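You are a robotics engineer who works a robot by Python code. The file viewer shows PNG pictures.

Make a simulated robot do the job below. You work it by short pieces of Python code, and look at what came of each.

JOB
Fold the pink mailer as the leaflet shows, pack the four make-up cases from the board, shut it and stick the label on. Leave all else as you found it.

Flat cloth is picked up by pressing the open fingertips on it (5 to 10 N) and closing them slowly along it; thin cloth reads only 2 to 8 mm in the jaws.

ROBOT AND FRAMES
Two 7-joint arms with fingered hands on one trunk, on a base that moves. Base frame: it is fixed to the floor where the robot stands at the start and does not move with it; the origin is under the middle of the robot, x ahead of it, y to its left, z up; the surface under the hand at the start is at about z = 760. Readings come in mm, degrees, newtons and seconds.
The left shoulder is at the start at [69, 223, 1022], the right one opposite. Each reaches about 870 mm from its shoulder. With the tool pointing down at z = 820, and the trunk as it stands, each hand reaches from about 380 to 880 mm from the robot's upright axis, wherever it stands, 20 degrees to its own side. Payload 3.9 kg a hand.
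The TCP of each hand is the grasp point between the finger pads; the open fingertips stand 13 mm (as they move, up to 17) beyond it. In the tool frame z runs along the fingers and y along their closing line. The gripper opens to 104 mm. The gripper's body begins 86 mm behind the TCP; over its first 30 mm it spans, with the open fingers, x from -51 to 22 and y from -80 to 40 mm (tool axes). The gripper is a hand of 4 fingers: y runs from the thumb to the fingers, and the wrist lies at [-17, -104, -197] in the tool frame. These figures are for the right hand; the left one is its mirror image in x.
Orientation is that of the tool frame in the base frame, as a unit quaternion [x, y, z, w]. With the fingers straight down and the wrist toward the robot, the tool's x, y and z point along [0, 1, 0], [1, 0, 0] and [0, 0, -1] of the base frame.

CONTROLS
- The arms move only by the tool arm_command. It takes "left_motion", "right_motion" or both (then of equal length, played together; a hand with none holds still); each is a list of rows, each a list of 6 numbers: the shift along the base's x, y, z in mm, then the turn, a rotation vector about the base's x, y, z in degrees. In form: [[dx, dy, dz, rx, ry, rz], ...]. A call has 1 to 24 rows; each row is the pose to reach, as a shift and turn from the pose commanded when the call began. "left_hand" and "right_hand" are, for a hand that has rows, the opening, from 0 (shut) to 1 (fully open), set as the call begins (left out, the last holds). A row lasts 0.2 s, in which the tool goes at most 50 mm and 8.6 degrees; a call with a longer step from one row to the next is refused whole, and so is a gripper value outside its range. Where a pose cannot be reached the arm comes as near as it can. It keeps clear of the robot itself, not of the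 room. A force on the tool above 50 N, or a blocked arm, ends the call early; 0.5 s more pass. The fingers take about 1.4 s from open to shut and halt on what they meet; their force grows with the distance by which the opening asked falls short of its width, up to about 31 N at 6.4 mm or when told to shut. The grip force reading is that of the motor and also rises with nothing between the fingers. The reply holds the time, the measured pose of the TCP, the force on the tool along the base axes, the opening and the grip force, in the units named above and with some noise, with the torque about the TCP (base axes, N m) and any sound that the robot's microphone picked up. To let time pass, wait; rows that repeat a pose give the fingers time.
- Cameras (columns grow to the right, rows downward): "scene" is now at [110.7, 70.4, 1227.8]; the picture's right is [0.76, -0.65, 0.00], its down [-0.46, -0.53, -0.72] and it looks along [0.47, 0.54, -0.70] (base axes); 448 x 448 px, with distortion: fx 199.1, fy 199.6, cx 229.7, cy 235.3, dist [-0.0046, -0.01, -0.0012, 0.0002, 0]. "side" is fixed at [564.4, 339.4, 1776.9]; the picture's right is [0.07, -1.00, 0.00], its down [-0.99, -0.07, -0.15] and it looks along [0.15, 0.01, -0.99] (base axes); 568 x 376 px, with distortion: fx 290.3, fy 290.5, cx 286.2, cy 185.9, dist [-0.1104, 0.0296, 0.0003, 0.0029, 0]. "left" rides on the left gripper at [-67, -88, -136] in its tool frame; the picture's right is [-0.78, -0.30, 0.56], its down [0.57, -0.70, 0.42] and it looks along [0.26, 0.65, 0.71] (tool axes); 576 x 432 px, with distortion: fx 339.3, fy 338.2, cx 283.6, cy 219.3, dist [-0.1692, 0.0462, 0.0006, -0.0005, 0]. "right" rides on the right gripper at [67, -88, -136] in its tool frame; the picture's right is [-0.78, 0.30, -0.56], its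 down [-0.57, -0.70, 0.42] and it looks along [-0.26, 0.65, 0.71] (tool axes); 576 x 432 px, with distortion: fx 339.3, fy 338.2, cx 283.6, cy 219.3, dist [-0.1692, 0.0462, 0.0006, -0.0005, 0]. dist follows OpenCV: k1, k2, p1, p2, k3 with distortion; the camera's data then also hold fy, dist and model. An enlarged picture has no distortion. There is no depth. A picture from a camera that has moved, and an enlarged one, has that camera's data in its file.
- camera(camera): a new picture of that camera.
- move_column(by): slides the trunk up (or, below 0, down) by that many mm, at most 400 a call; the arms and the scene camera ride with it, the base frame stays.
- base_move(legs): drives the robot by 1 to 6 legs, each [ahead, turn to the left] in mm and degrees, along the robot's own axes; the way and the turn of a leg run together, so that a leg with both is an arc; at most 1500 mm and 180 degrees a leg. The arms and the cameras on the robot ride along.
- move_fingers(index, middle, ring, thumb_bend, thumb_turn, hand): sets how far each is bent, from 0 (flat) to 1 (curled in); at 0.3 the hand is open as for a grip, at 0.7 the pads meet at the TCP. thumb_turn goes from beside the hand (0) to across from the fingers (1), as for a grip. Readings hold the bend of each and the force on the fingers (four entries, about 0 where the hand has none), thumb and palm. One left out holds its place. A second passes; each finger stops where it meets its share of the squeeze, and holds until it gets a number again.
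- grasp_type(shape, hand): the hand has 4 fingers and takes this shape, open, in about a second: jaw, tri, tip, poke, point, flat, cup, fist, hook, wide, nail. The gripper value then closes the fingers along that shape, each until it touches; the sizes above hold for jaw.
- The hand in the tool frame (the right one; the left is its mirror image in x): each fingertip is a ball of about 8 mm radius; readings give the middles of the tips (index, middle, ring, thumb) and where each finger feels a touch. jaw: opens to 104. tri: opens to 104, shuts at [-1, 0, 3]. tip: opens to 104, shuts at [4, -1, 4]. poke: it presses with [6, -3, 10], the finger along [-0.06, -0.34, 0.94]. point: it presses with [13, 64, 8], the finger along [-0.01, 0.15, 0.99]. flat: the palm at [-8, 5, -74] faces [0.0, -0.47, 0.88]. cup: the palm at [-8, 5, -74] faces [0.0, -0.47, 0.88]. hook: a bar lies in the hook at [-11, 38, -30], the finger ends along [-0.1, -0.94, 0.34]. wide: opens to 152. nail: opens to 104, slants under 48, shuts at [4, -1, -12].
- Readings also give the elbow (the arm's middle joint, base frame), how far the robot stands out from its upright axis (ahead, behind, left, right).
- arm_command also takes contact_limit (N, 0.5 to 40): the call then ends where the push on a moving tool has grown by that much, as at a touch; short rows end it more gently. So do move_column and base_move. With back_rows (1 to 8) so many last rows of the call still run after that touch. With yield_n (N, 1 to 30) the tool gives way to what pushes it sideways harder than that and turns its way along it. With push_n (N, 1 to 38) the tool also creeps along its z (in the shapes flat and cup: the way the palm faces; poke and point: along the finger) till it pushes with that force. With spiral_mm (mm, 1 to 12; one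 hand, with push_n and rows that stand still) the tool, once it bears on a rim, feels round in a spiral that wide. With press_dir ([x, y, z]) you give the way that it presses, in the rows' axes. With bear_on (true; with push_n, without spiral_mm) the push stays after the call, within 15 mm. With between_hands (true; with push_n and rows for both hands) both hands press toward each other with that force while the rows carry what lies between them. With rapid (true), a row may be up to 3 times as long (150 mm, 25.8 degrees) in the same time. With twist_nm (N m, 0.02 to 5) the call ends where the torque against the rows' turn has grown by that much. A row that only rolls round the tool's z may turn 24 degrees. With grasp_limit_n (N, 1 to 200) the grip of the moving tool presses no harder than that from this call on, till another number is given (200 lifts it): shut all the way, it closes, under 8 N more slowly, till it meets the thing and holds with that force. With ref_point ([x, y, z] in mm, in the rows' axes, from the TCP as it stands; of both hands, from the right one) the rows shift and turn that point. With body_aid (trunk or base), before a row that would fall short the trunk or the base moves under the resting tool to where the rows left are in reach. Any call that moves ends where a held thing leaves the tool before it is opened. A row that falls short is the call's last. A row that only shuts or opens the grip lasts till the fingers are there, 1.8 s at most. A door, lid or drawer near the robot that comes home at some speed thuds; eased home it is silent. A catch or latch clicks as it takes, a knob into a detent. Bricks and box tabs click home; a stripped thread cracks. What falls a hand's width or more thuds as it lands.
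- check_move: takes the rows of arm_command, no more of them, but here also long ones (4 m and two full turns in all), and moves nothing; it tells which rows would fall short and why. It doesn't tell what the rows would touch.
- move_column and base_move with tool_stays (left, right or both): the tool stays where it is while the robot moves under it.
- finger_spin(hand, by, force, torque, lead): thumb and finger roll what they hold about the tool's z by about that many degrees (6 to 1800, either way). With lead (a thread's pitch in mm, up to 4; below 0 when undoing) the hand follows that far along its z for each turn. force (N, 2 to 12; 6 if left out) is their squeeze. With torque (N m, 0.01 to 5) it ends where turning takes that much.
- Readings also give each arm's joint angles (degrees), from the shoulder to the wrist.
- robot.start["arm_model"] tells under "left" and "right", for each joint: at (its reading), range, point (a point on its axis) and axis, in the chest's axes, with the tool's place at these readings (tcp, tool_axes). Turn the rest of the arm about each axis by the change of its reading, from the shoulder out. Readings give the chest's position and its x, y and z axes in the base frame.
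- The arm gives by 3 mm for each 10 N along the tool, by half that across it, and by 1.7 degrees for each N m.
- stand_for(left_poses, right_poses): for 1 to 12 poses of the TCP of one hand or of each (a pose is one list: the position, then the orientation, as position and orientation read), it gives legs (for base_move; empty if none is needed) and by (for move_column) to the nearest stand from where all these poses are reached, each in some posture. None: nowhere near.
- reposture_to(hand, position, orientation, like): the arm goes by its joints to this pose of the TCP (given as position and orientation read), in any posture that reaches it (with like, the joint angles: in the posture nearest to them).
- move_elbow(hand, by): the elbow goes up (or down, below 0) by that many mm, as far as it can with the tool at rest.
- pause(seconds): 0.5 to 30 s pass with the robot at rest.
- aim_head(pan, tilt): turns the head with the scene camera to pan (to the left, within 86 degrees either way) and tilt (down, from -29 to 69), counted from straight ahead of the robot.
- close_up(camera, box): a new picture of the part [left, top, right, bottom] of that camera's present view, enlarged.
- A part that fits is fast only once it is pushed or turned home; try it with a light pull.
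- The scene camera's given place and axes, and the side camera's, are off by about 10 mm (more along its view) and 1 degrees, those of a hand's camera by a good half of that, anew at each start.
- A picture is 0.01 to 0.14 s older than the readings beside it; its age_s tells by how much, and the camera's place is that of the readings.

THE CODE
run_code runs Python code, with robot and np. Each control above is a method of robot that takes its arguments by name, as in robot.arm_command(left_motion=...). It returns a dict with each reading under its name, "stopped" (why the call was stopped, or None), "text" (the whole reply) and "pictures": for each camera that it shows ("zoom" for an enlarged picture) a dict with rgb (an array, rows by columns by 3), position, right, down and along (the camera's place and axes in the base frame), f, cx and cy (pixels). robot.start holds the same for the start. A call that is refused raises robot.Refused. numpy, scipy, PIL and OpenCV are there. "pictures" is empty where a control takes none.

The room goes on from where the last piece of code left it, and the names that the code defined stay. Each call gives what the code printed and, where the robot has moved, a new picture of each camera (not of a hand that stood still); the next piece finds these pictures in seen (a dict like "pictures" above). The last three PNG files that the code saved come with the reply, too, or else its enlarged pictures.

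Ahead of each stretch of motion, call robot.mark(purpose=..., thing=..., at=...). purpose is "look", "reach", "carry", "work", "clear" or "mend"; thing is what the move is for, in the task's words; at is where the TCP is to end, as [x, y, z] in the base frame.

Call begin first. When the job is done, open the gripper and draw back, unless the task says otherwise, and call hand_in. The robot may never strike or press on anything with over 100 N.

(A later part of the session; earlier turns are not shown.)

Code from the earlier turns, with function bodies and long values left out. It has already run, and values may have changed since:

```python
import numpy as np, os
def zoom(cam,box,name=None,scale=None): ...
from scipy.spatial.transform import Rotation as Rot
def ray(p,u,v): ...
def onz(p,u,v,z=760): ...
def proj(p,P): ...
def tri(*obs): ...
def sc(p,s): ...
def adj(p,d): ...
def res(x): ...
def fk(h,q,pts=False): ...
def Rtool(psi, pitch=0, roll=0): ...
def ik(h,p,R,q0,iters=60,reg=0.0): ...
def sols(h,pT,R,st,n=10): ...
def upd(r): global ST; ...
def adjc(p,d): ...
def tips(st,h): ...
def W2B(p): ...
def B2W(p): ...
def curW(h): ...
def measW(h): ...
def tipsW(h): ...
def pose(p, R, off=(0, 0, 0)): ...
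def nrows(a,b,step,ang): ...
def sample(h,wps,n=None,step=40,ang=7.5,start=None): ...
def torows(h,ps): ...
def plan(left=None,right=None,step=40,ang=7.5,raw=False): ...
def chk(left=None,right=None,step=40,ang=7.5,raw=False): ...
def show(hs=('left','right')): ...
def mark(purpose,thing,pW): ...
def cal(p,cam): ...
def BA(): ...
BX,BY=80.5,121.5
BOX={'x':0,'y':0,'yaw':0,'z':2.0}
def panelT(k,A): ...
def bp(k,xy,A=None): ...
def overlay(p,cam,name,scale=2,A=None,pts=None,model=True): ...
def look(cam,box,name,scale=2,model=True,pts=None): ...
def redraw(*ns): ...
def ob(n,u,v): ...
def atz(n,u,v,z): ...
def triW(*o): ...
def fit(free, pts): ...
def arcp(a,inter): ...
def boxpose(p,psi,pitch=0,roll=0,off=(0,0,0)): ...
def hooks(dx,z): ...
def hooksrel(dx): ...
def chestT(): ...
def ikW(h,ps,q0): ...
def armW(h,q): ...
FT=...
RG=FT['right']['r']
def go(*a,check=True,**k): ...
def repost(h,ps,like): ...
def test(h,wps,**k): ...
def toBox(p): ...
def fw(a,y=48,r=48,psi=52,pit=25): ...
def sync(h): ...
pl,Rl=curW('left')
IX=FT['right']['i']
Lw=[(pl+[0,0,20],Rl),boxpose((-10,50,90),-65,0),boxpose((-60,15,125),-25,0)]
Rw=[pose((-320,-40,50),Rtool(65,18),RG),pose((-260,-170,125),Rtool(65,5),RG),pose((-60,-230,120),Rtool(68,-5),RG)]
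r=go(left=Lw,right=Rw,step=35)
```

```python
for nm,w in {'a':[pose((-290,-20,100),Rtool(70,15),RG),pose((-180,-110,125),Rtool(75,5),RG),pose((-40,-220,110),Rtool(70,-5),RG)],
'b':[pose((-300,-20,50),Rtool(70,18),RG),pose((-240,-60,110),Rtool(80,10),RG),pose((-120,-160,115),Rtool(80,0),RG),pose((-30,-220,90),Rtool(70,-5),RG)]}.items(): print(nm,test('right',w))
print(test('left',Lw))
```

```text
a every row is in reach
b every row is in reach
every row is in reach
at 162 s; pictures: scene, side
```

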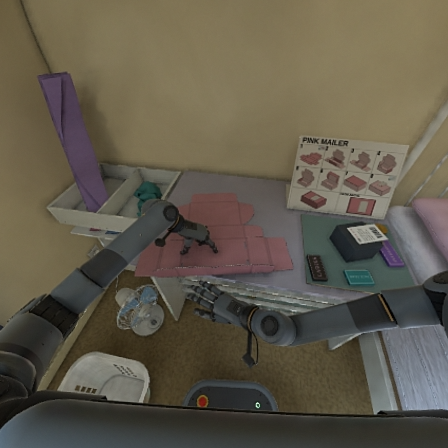

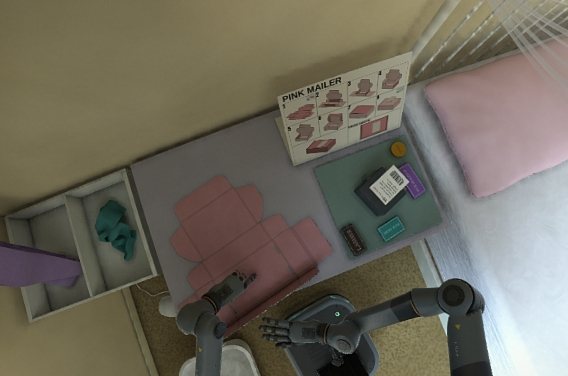

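```python
Rw=[pose((-292,-15,100),Rtool(70,15),RG),pose((-180,-110,128),Rtool(75,5),RG),pose((-40,-220,110),Rtool(70,-5),RG)]
r=go(left=Lw,right=Rw,step=35)
r=upd(robot.grasp_type(shape='jaw',hand='left'))
r=upd(robot.move_fingers(thumb_turn=1,thumb_bend=1,hand='right'));print(r['right_fingertips'],r['right_bend'])
```

```text
left W [-213.6   20.4  118.8] cmd [-210.1   16.5  125. ] F [ 0.8 -0.2 -0.4] w 97.2 ff [0.0, 0.0, 0.0, 0.0, 0.1, 0.1] q [ 19.  35. -36. 130.  22. -89.  38.] elb [-550.   248.   166.1]
   tipsW [[-158.9, -1.2, 113.5], [-213.7, 31.6, 164.8], [-214.0, 51.1, 173.7], [-273.0, 30.7, 120.0]] bend [0.31, 0.93, 0.95, 0.34, 0.98]
right W [-109.9 -298.2   95.3] cmd [-110.6 -298.6   94.5] F [0.5 0.4 0.4] w 95.9 ff [0.0, 0.0, 0.0, 0.0, 0.1, 0.0] q [  94.   79. -125.   94.  -32.   32.  110.] elb [-366.2 -548.   479.2]
   tipsW [[-92.1, -201.6, 110.4], [-62.7, -200.6, 104.0], [-38.7, -219.1, 109.3], [-127.5, -227.5, 137.6]] bend [0.0, 0.0, 0.0, 0.7, 0.0]
[[16.4, 95.0, -24.2], [-10.9, 106.5, -19.0], [-39.7, 96.9, -23.6], [33.9, 36.1, -40.2]] [0.0, 0.0, 0.0, 1.0, 0.43]
at 171 s; pictures: scene, right, left, side
```

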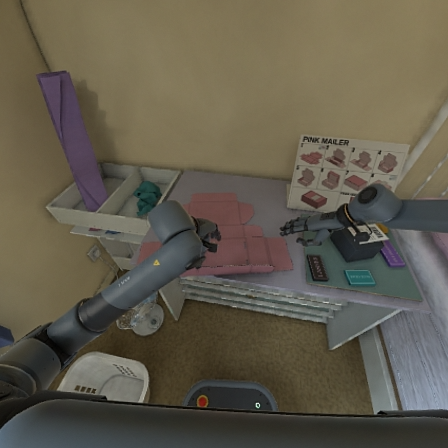

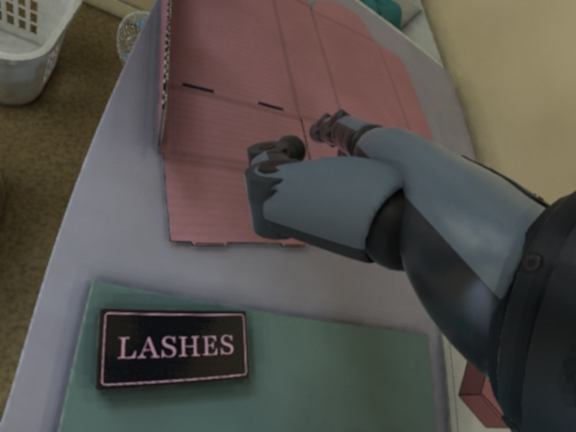

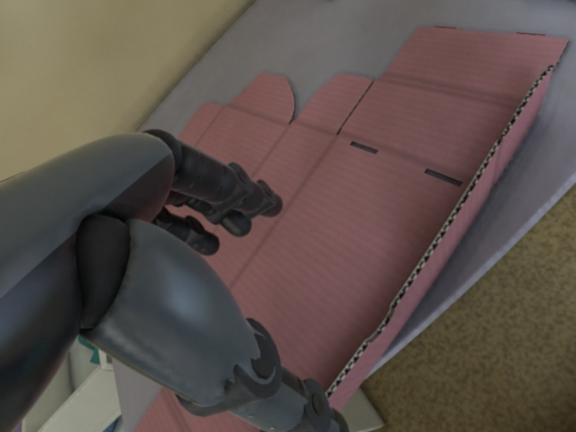

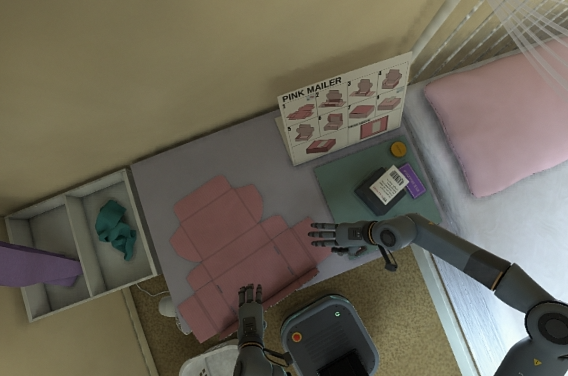

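```python
sync('left')
G=boxpose((-82.5,0,23),0)
r=go(left=[boxpose((-84,3,100),-5),boxpose((-84,0,70),0),G],left_hand=0.5,step=18)
r=go(left=[G]*4,raw=True,left_hand=0.0)
print(r['right_fingertips'],r['right_bend'],r['left_finger_force'])
look('left',None,'a')
```

```text
left W [-227.6   -4.7   21.9] cmd [-227.9   -3.9   23. ] F [-0.7 -0.1  0.5] w 51.9 ff [0.0, 0.0, 0.1, 0.1, 0.0, 0.1] q [ 12.  28. -51. 120.  -6. -88.  65.] elb [-583.7  213.7  136.5]
   tipsW [[-192.4, -6.0, 17.3], [-197.2, 14.5, 16.9], [-202.9, 35.5, 21.7], [-260.6, -14.2, 18.8]] bend [0.5, 0.5, 0.5, 0.5, 1.0]
>> ['left_mean force: [0.03, 0.04, -0.05]', 'left_touch: [[-6.9, -0.6, 4.0], [11.7, -1.1, 4.5], [30.0, -1.3, 1.5], [0.3, -4.5, 0.4]]', 'right_mean force: [-0.16, 0.0, 0.13]']
left W [-228.8   -3.8   23.2] cmd [-227.9   -3.9   23. ] F [-0.  -0.5  0.5] w 0.0 ff [15.5, 7.7, 4.6, 0.0, 27.9, 0.0] q [ 12.  28. -51. 120.  -6. -88.  65.] elb [-583.7  213.7  136.5]
   tipsW [[-223.4, -9.7, 20.2], [-226.1, 7.8, 20.4], [-232.0, 26.1, 21.1], [-237.8, -6.6, 21.0]] bend [0.71, 0.71, 0.71, 0.69, 1.0]
[[16.4, 95.0, -24.2], [-10.9, 106.5, -19.0], [-39.7, 96.9, -23.6], [11.8, 34.7, -27.6]] [0.0, 0.0, 0.0, 0.98, 1.0] 31.0
at 176 s; pictures: scene, left, side, a.png
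```

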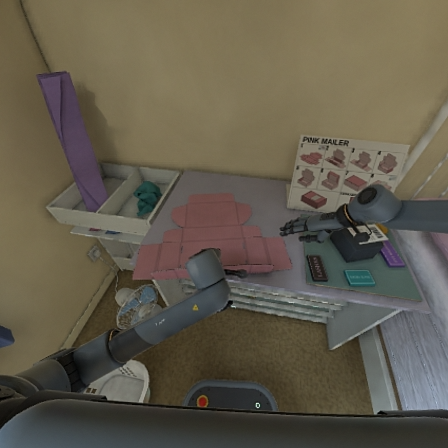

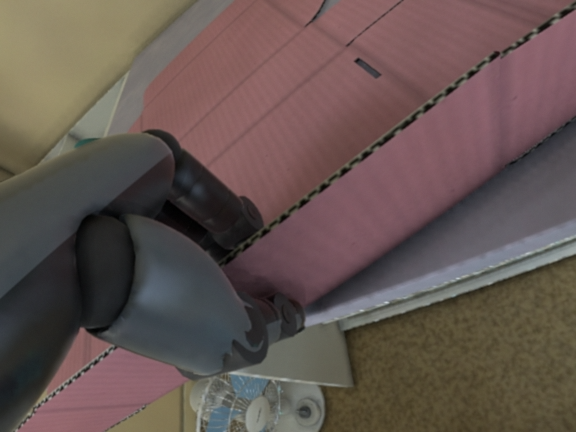

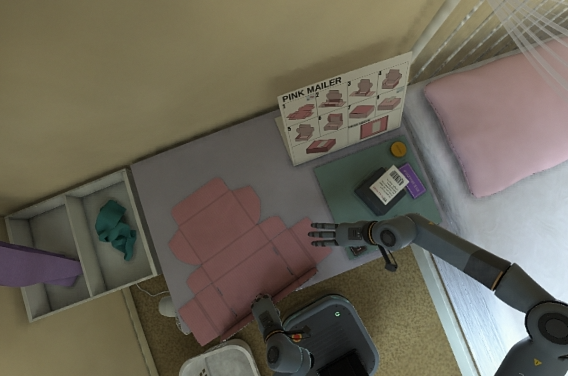

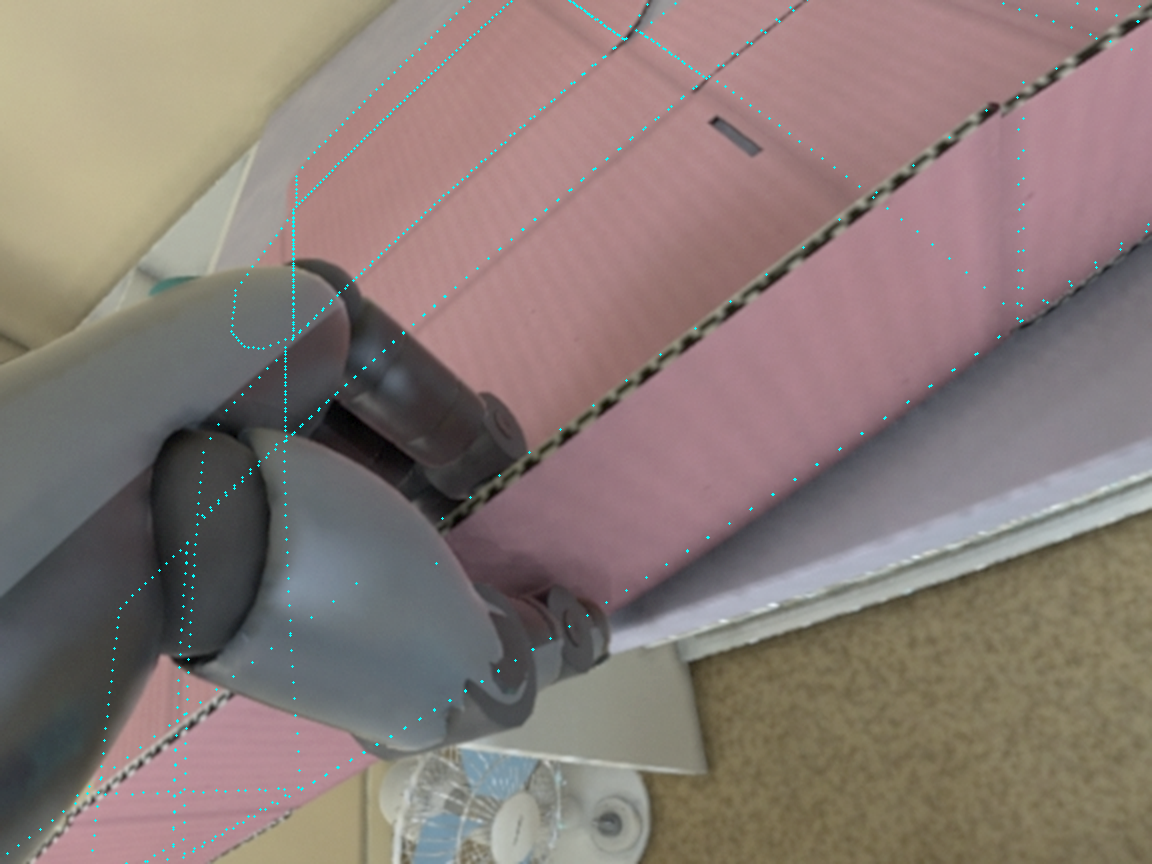

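```python
BOX.update(x=-198,y=12,yaw=1.0)
G=boxpose((-82.5,0,23),0,10)
mark('work','pink mailer: square it over the desk edge',G[0])
r=go(left=[G],step=8,ang=2.0)
BOX['front']=92
look('side',[150,160,350,360],'b',2);look('scene',[130,200,300,340],'c',2.3);look('right',None,'a')
```

```text
>> ['left_touch: [[-7.9, 0.8, 3.2], [10.2, -1.1, 2.7], [29.3, -4.1, -0.3], [0.3, -2.9, 2.3]]']
left W [-281.4    9.8   23.7] cmd [-280.5   10.6   23. ] F [ 0.1 -0.3 -0.3] w 0.0 ff [18.1, 7.1, 2.9, 0.0, 28.1, 0.0] q [ -0.  44. -54. 132. -17. -68.  62.] elb [-663.3  267.   162.2]
   tipsW [[-275.1, 2.6, 21.9], [-277.1, 21.0, 21.7], [-279.8, 39.7, 23.8], [-288.6, 8.7, 20.4]] bend [0.71, 0.71, 0.72, 0.69, 1.0]
at 178 s; pictures: scene, left, side, b.png, c.png, a.png
```

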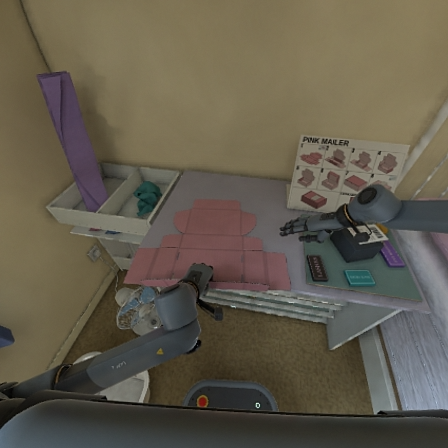

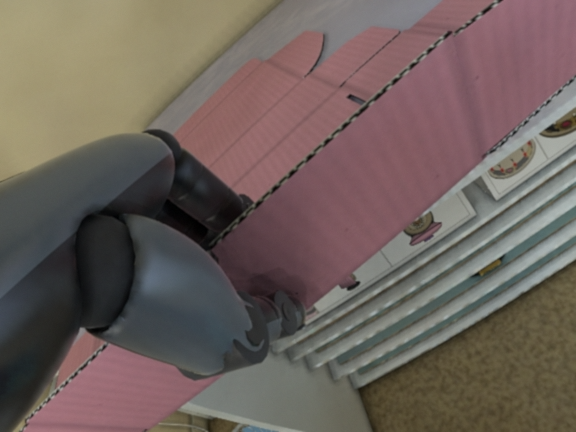

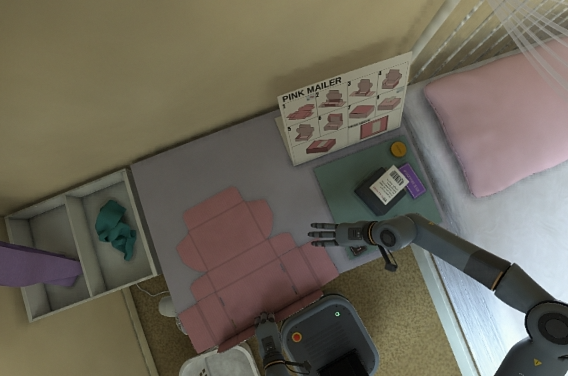

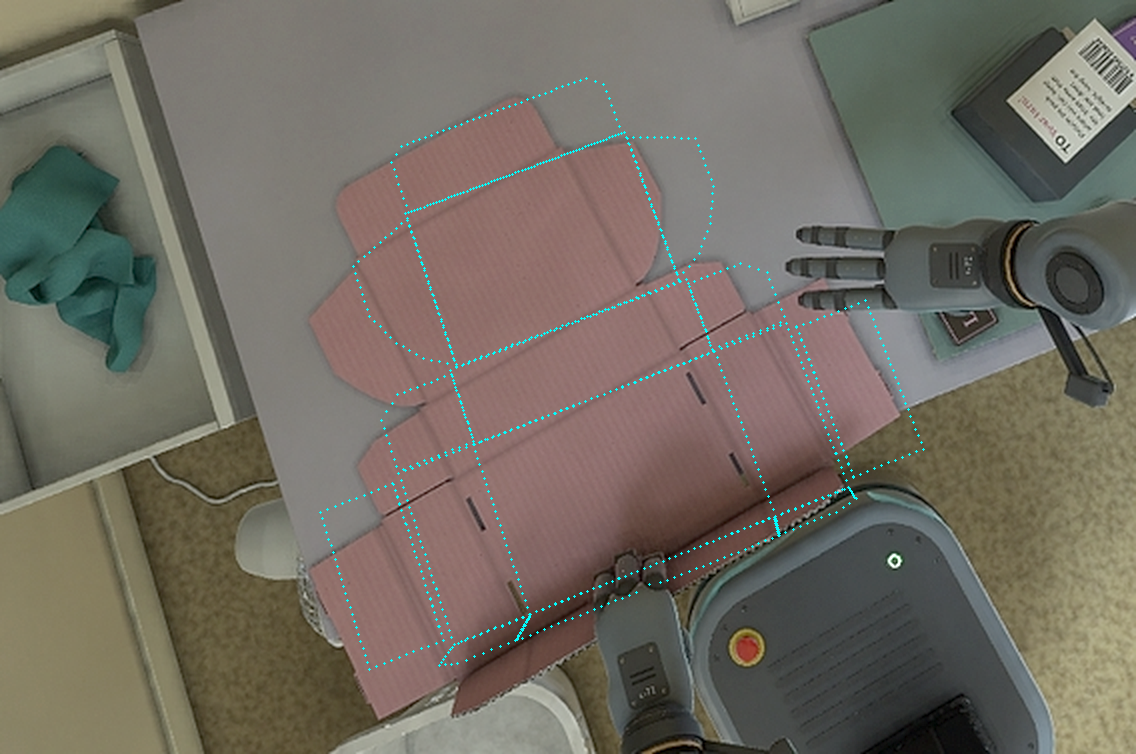

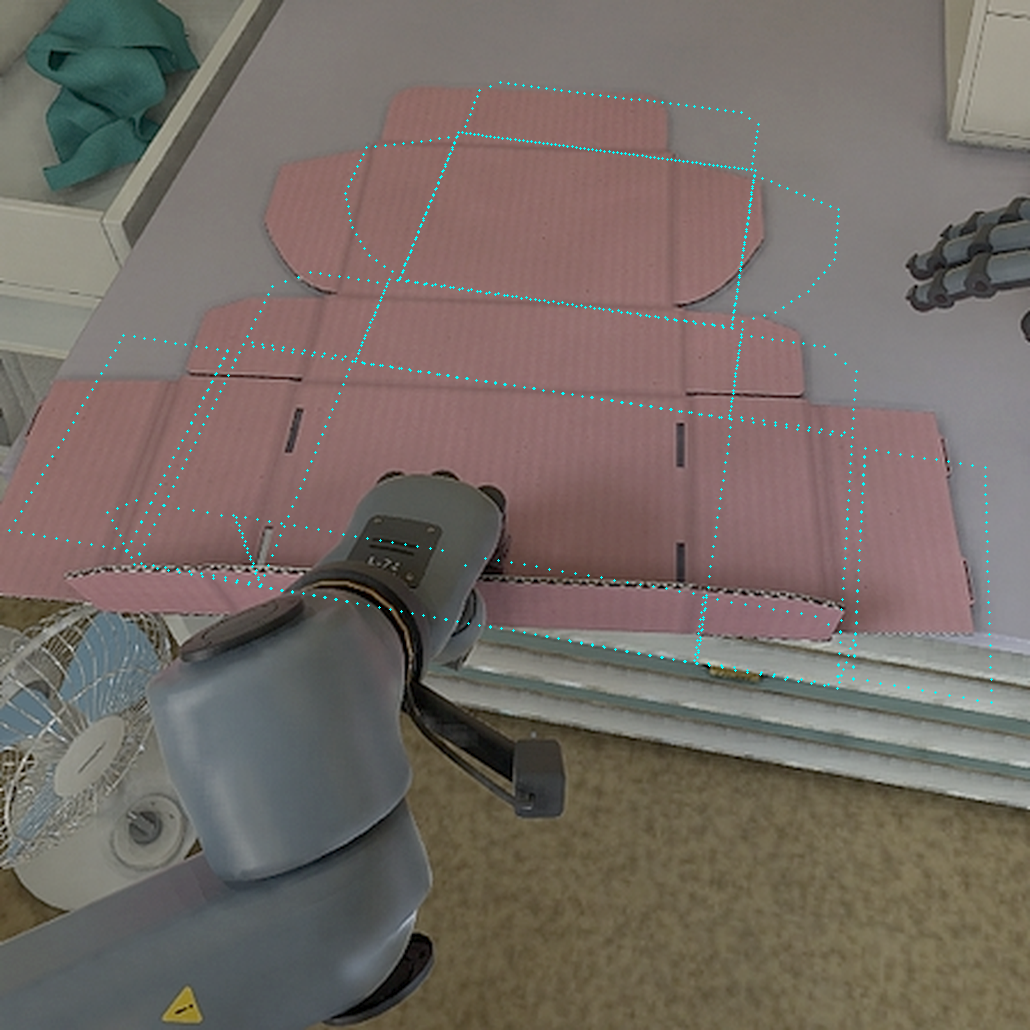

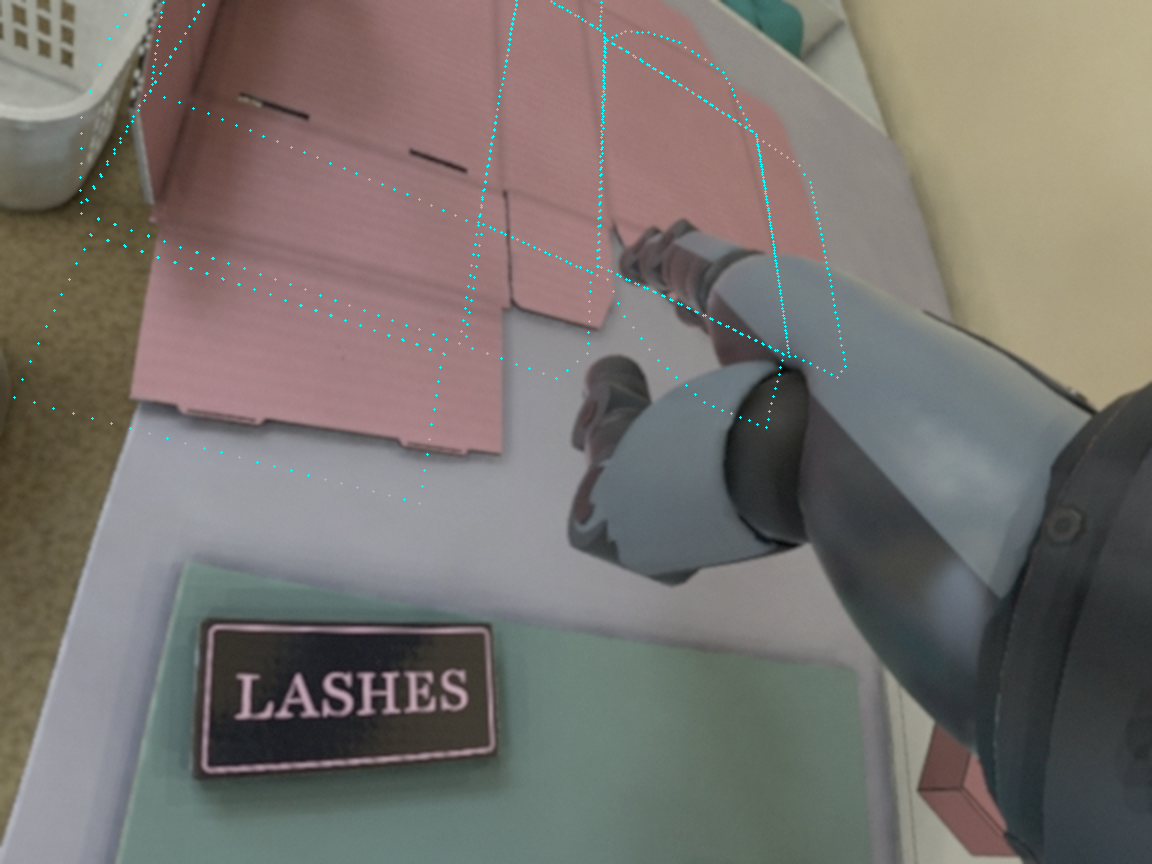

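```python
fit(['x','y','yaw','front'],[('c',687,393,'base',(BX,-BY)),('c',302,380,'base',(BX,BY)),('c',973,632,'inR',(-73.5,-274)),('c',934,412,'inR',(73.5,-274)),('c',675,306,'lid',(154,-113)),('b',378,718,'inL',(-73.5,274)),('b',310,568,'inL',(73.5,274)),('b',681,349,'base',(BX,-BY)),('a',131,398,'inR',(-73.5,-274)),('a',501,453,'inR',(73.5,-274)),
('c',703,585,'front',(-151,-121)),('c',843,608,'efR',(-132,-195)),('c',66,577,'efL',(-132,195)),('b',452,715,'efL',(-132,195))])
G0=curW('left');G0=(G0[0].copy(),G0[1].copy())
def seesaw(phi,rot=0.7):
    piv=np.array([-232,10,-1.]);Ry=Rot.from_euler('y',-phi,degrees=True).as_matrix()
    cr=G0[0]*[1,1,0]+[1,0,1];cr2=piv+Ry@(cr-piv);Ry2=Rot.from_euler('y',-phi*rot,degrees=True).as_matrix()
    return cr2+Ry@(G0[0]-cr),Ry2@G0[1]
print(seesaw(20))
mark('work','pink mailer: rock it to lift the lid',seesaw(20)[0])
r=go(left=[seesaw(a) for a in(4,8,12,16,20)],raw=True)
BOX['ry']=-20
look('scene',[130,200,300,340],'c',2.3,model=False);look('right',None,'a',model=False);look('side',[150,160,350,360],'b',2,model=False)
```

```text
{'x': -202.1, 'y': 28.6, 'yaw': 9.3, 'front': 82.5} res mm [1.2 1.6 1.3 0.4 1.2 2.  0.6 0.4 2.2 2.1 3.7 0.4 1.6 3. ]
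(array([-285.8,   10.6,    5. ]), array([[-0. ,  0.9,  0.4],
       [ 1. ,  0. ,  0. ],
       [-0. ,  0.4, -0.9]]))
>> ['left_touch: [[-8.1, 0.9, 3.8], [10.3, -1.7, 3.2], [29.1, -4.3, 0.7], [0.3, -3.2, 2.2]]']
left W [-286.6    9.9    7.3] cmd [-285.8   10.6    5. ] F [-1.2 -0.1  3. ] w 0.0 ff [18.4, 7.5, 3.4, 0.0, 28.8, 0.0] q [-10.  44. -55. 125. -44. -52.  78.] elb [-706.2  261.5  167.4]
   tipsW [[-278.9, 3.3, 6.6], [-282.0, 21.1, 6.4], [-285.1, 39.7, 7.8], [-292.8, 8.8, 2.4]] bend [0.71, 0.71, 0.72, 0.69, 1.0]
at 179 s; pictures: scene, left, side, c.png, a.png, b.png
```

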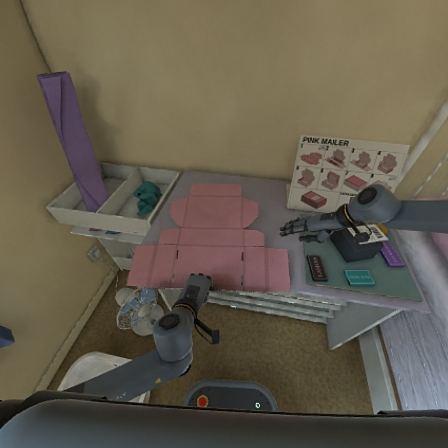

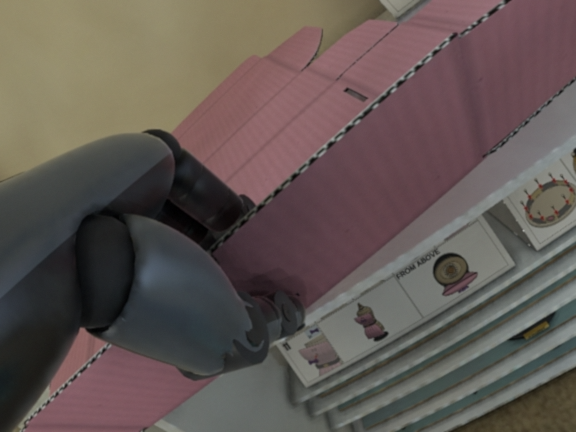

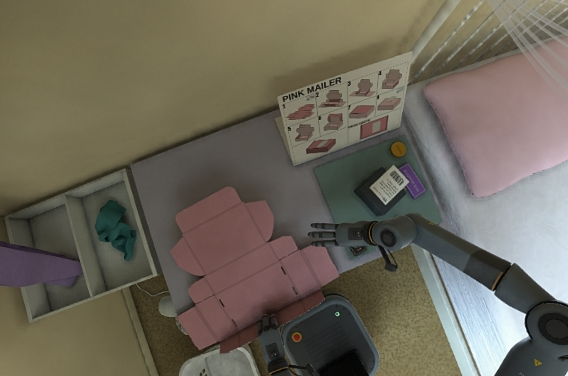

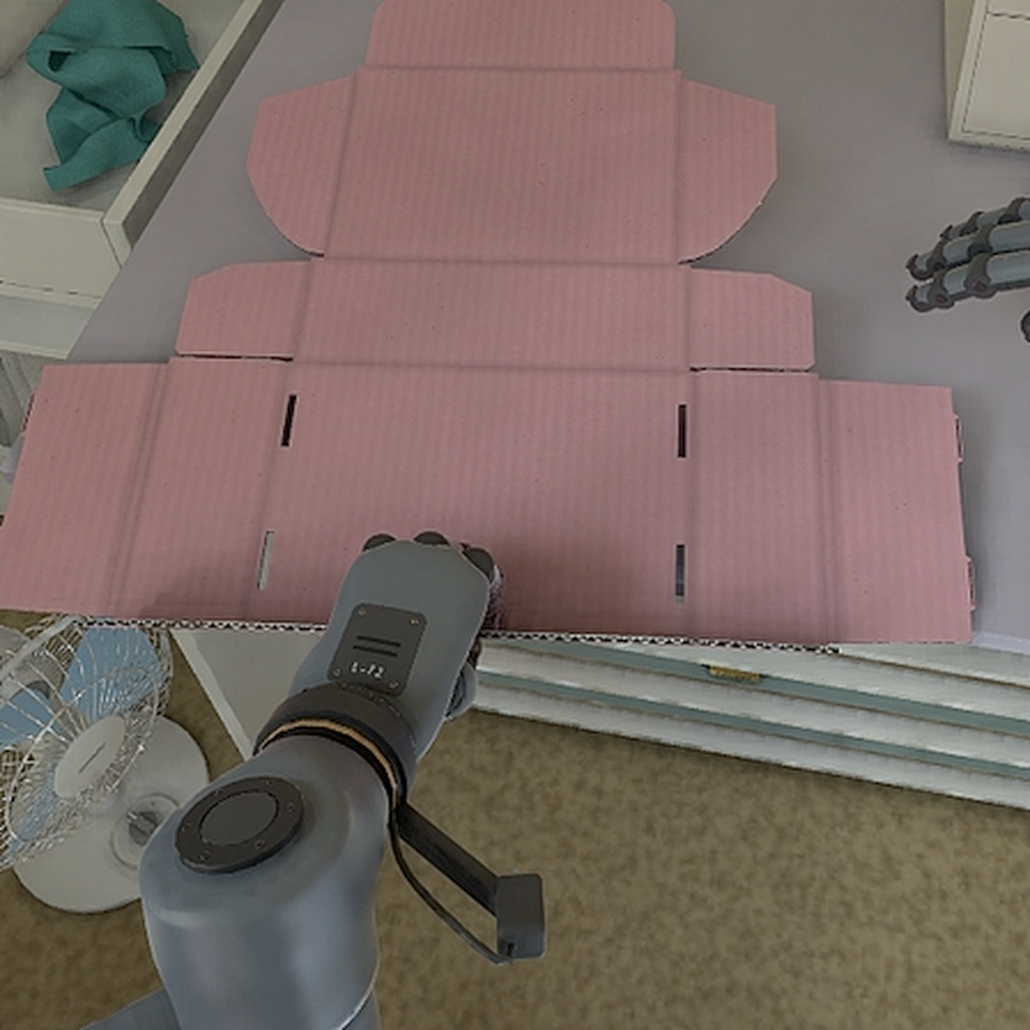

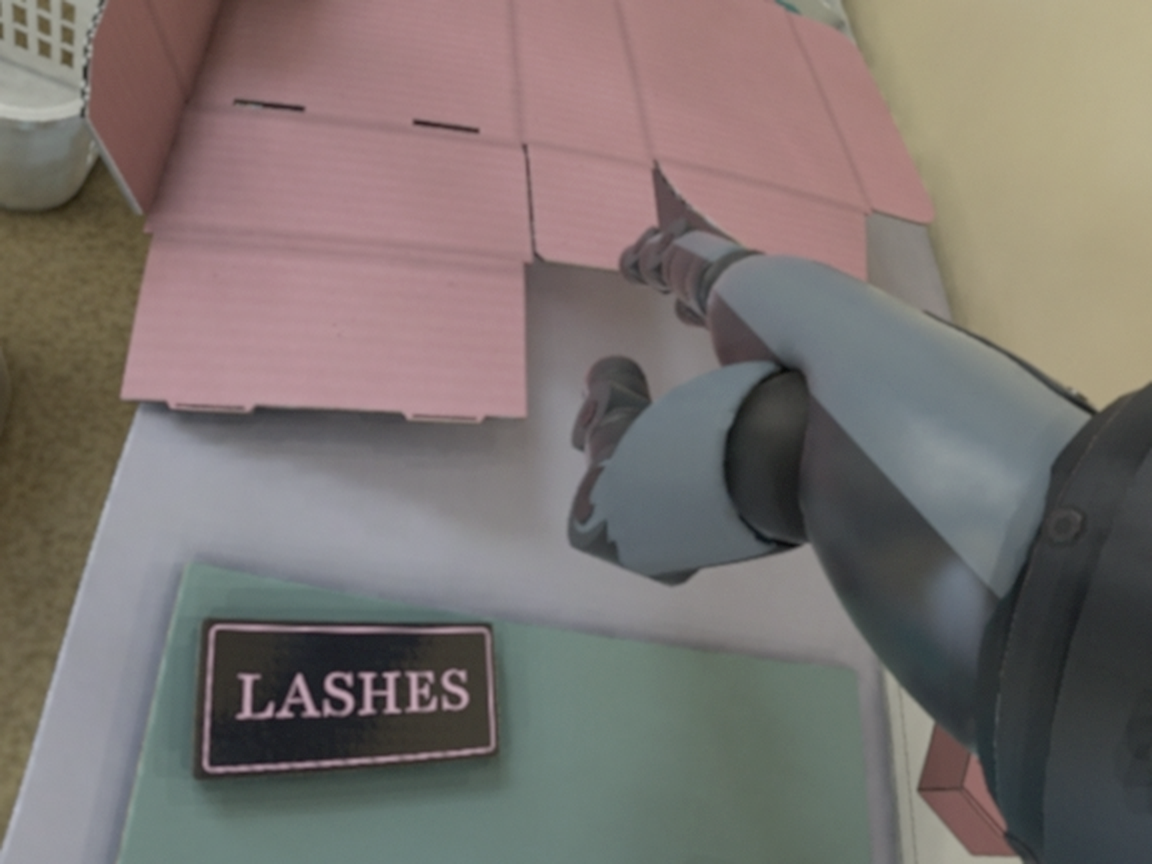

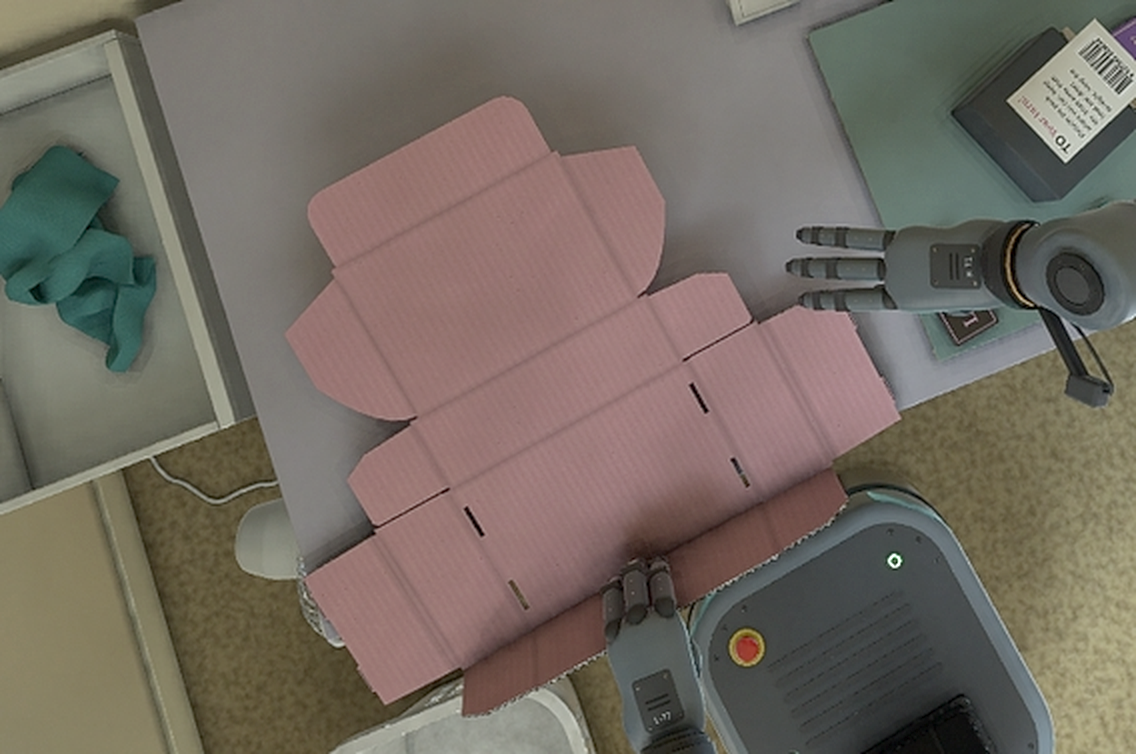

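```python
for k,o in {'BR':[('c',690,369),('b',685,360),('a',524,146)],'lhR':[('c',679,263),('b',640,295),('a',655,162)],'ltR':[('c',676,69),('b',556,152),('a',869,210)],'flapR':[('c',775,104),('b',636,147)],'flapR2':[('c',777,176),('b',665,202)],'earBR':[('c',812,293),('b',730,274)],'wingRB':[('c',950,388),('a',526,416)],'wingRF':[('c',971,641),('a',121,399),('b',899,417)],'lhL':[('c',324,256),('b',415,418)],'BL':[('c',292,358),('b',448,490)]}.items(): print(k,*triW(*o))
```

```text
BR [-110.9  -80.    37.7] [0.7 0.8 0.6]
lhR [-41.5 -61.2  54. ] [0.6 1.3 1.1]
ltR [103.9 -33.8  88.9] [1.7 1.6 2.1]
flapR [  84.9 -103.9   87.4] [0.2 0.2]
flapR2 [  30.5 -112.3   73. ] [0.3 0.3]
earBR [ -50.4 -145.3   55.1] [0.6 0.6]
wingRB [ -97.2 -231.1   43. ] [0.3 0.3]
wingRF [-233.9 -252.7    0.7] [0.5 1.3 1.4]
lhL [-75.3 163.6  47.5] [1.2 1.2]
BL [-146.9  159.8   32.1] [0.6 0.6]
at 179 s; pictures: none, as the robot has not moved
```

```python
BOX['ry']=0
sync('right')
def lidpt(t1,t2,s,off=12):
    a,b=np.radians(t1),np.radians(t1+t2)
    return np.array([BX+73.5*np.cos(a)+s*np.cos(b)+off*np.sin(b),2+73.5*np.sin(a)+s*np.sin(b)-off*np.cos(b)])
def rp(xz,y,psiW,pit): return boxpose((xz[0],y,xz[1]),psiW-BOX['yaw'],pit,0,IX)
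sc0=[pose((-10,-165,70),Rtool(72,0),IX),pose((12,-128,40),Rtool(72,5),IX),pose((26,-86,40),Rtool(72,5),IX)]
up=[rp(lidpt(t,0.55*(t-13),65),-150,np.interp(t,[13,35,52,63],[72,85,100,107]),np.interp(t,[13,63],[5,0])) for t in(18,24,30,36,42,48,54,59,63)]
nxt=[rp((108,125),-100,107,0),rp((92,78),-60,107,0),rp((85,57),-40,107,0),rp((45,44),-40,107,0)]
print(test('right',sc0+up+nxt))
print([np.round(p[0]+p[1]@IX) for p in up])
mark('reach','pink mailer: lid and back wall',sc0[-1][0])
r=go(right=sc0,step=25)
look('right',None,'a',model=False)
```

```text
every row is in reach
[array([ 35., -85.,  37.]), array([ 29., -86.,  54.]), array([ 22., -87.,  71.]), array([ 12., -88.,  86.]), array([ -0., -90., 100.]), array([-14., -93., 112.]), array([-29., -95., 122.]), array([-43., -97., 128.]), array([-54., -99., 133.])]
>> ['left_touch: [[-7.9, 0.6, 3.5], [9.9, -1.6, 2.5], [28.6, -4.3, -0.3], [-0.3, -3.1, 1.5]]']
right W [  12.5 -179.3    6.3] cmd [  13.  -179.1    7.6] F [-0.  -0.1  0.2] w 46.0 ff [0.2, 0.1, 0.1, 0.0, 0.1, 0.1] q [  72.   44. -108.   52.  -11.   36.   90.] elb [-290.9 -436.6  349.4]
   tipsW [[25.9, -86.1, 38.0], [55.5, -83.3, 33.8], [79.8, -101.8, 37.7], [11.3, -144.8, 36.5]] bend [0.0, 0.0, 0.0, 0.98, 1.0]
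at 181 s; pictures: scene, right, side, a.png
```

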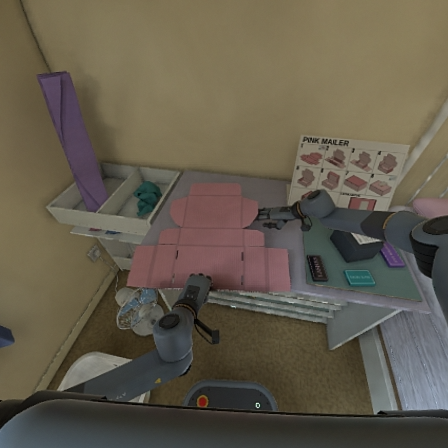

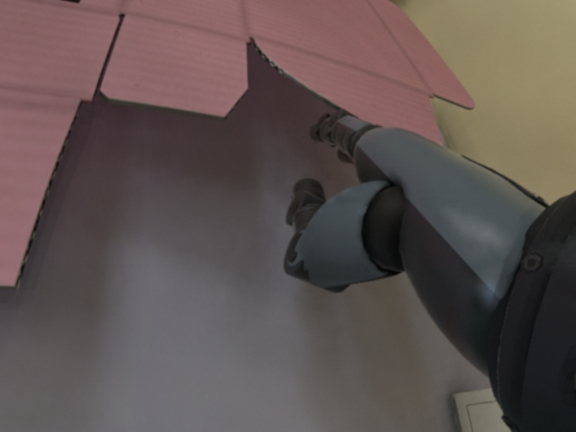

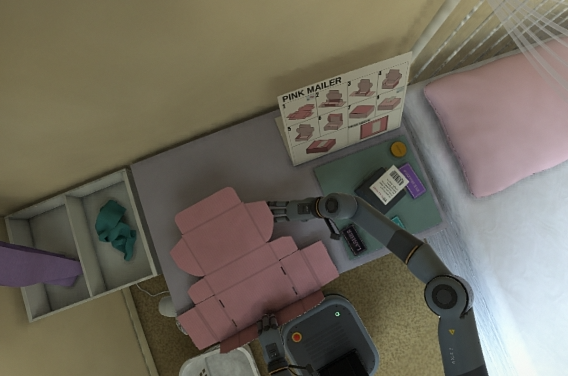

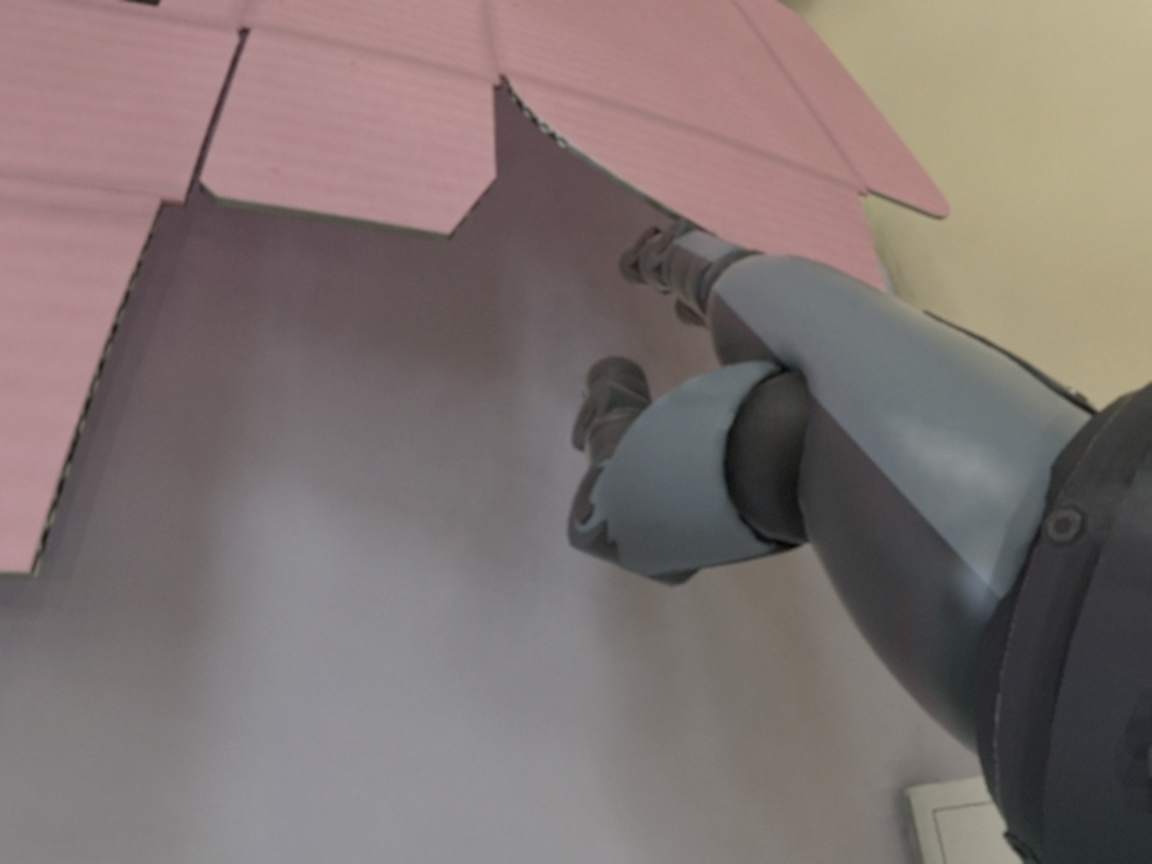

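```python
def upP(t,y=-143): return rp(lidpt(t,0.55*(t-13),65),y,np.interp(t,[13,35,52,63],[72,85,100,107]),np.interp(t,[13,63],[5,0]))
mark('work','pink mailer: raise the back wall and lid',upP(63)[0])
r=go(left=[seesaw(10),G0,G0],right=[upP(t) for t in(22,28,34,40,45)],step=14,ang=4)
BOX.update(back=45,lid=17)
look('scene',[130,160,310,330],'c',2.3);look('right',None,'a');look('side',[150,160,350,360],'b',2)
```

```text
>> ['left_touch: [[-8.5, 2.2, 3.9], [9.4, -2.6, 2.1], [28.0, -7.1, -1.1], [0.9, -3.2, 1.6]]', 'right_touch: [-, [-8.9, 108.1, -26.2], -, -]']
left W [-280.9   11.2   23.2] cmd [-280.5   10.6   23. ] F [-0.5  0.3 -0.6] w 0.0 ff [22.1, 4.0, 0.9, 0.0, 27.5, 0.0] q [ -0.  43. -54. 132. -16. -68.  62.] elb [-661.4  267.2  165.8]
   tipsW [[-273.7, 4.6, 20.7], [-278.4, 21.9, 21.4], [-282.6, 39.5, 23.7], [-289.9, 9.4, 19.1]] bend [0.71, 0.72, 0.73, 0.69, 1.0]
right W [  14.8 -179.4   78.3] cmd [  14.4 -177.4   79. ] F [ 0.8 -0.9 -1.5] w 46.0 ff [0.1, 0.9, 0.1, 0.0, 0.1, 0.1] q [  79.   38. -112.   37.  -13.   62.   82.] elb [-276.2 -396.1  371.5]
   tipsW [[-7.1, -85.6, 105.1], [20.0, -74.0, 100.4], [48.7, -81.0, 104.5], [1.0, -146.3, 106.8]] bend [0.0, 0.0, 0.0, 0.98, 1.0]
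at 183 s; pictures: scene, right, left, side, c.png, a.png, b.png
```

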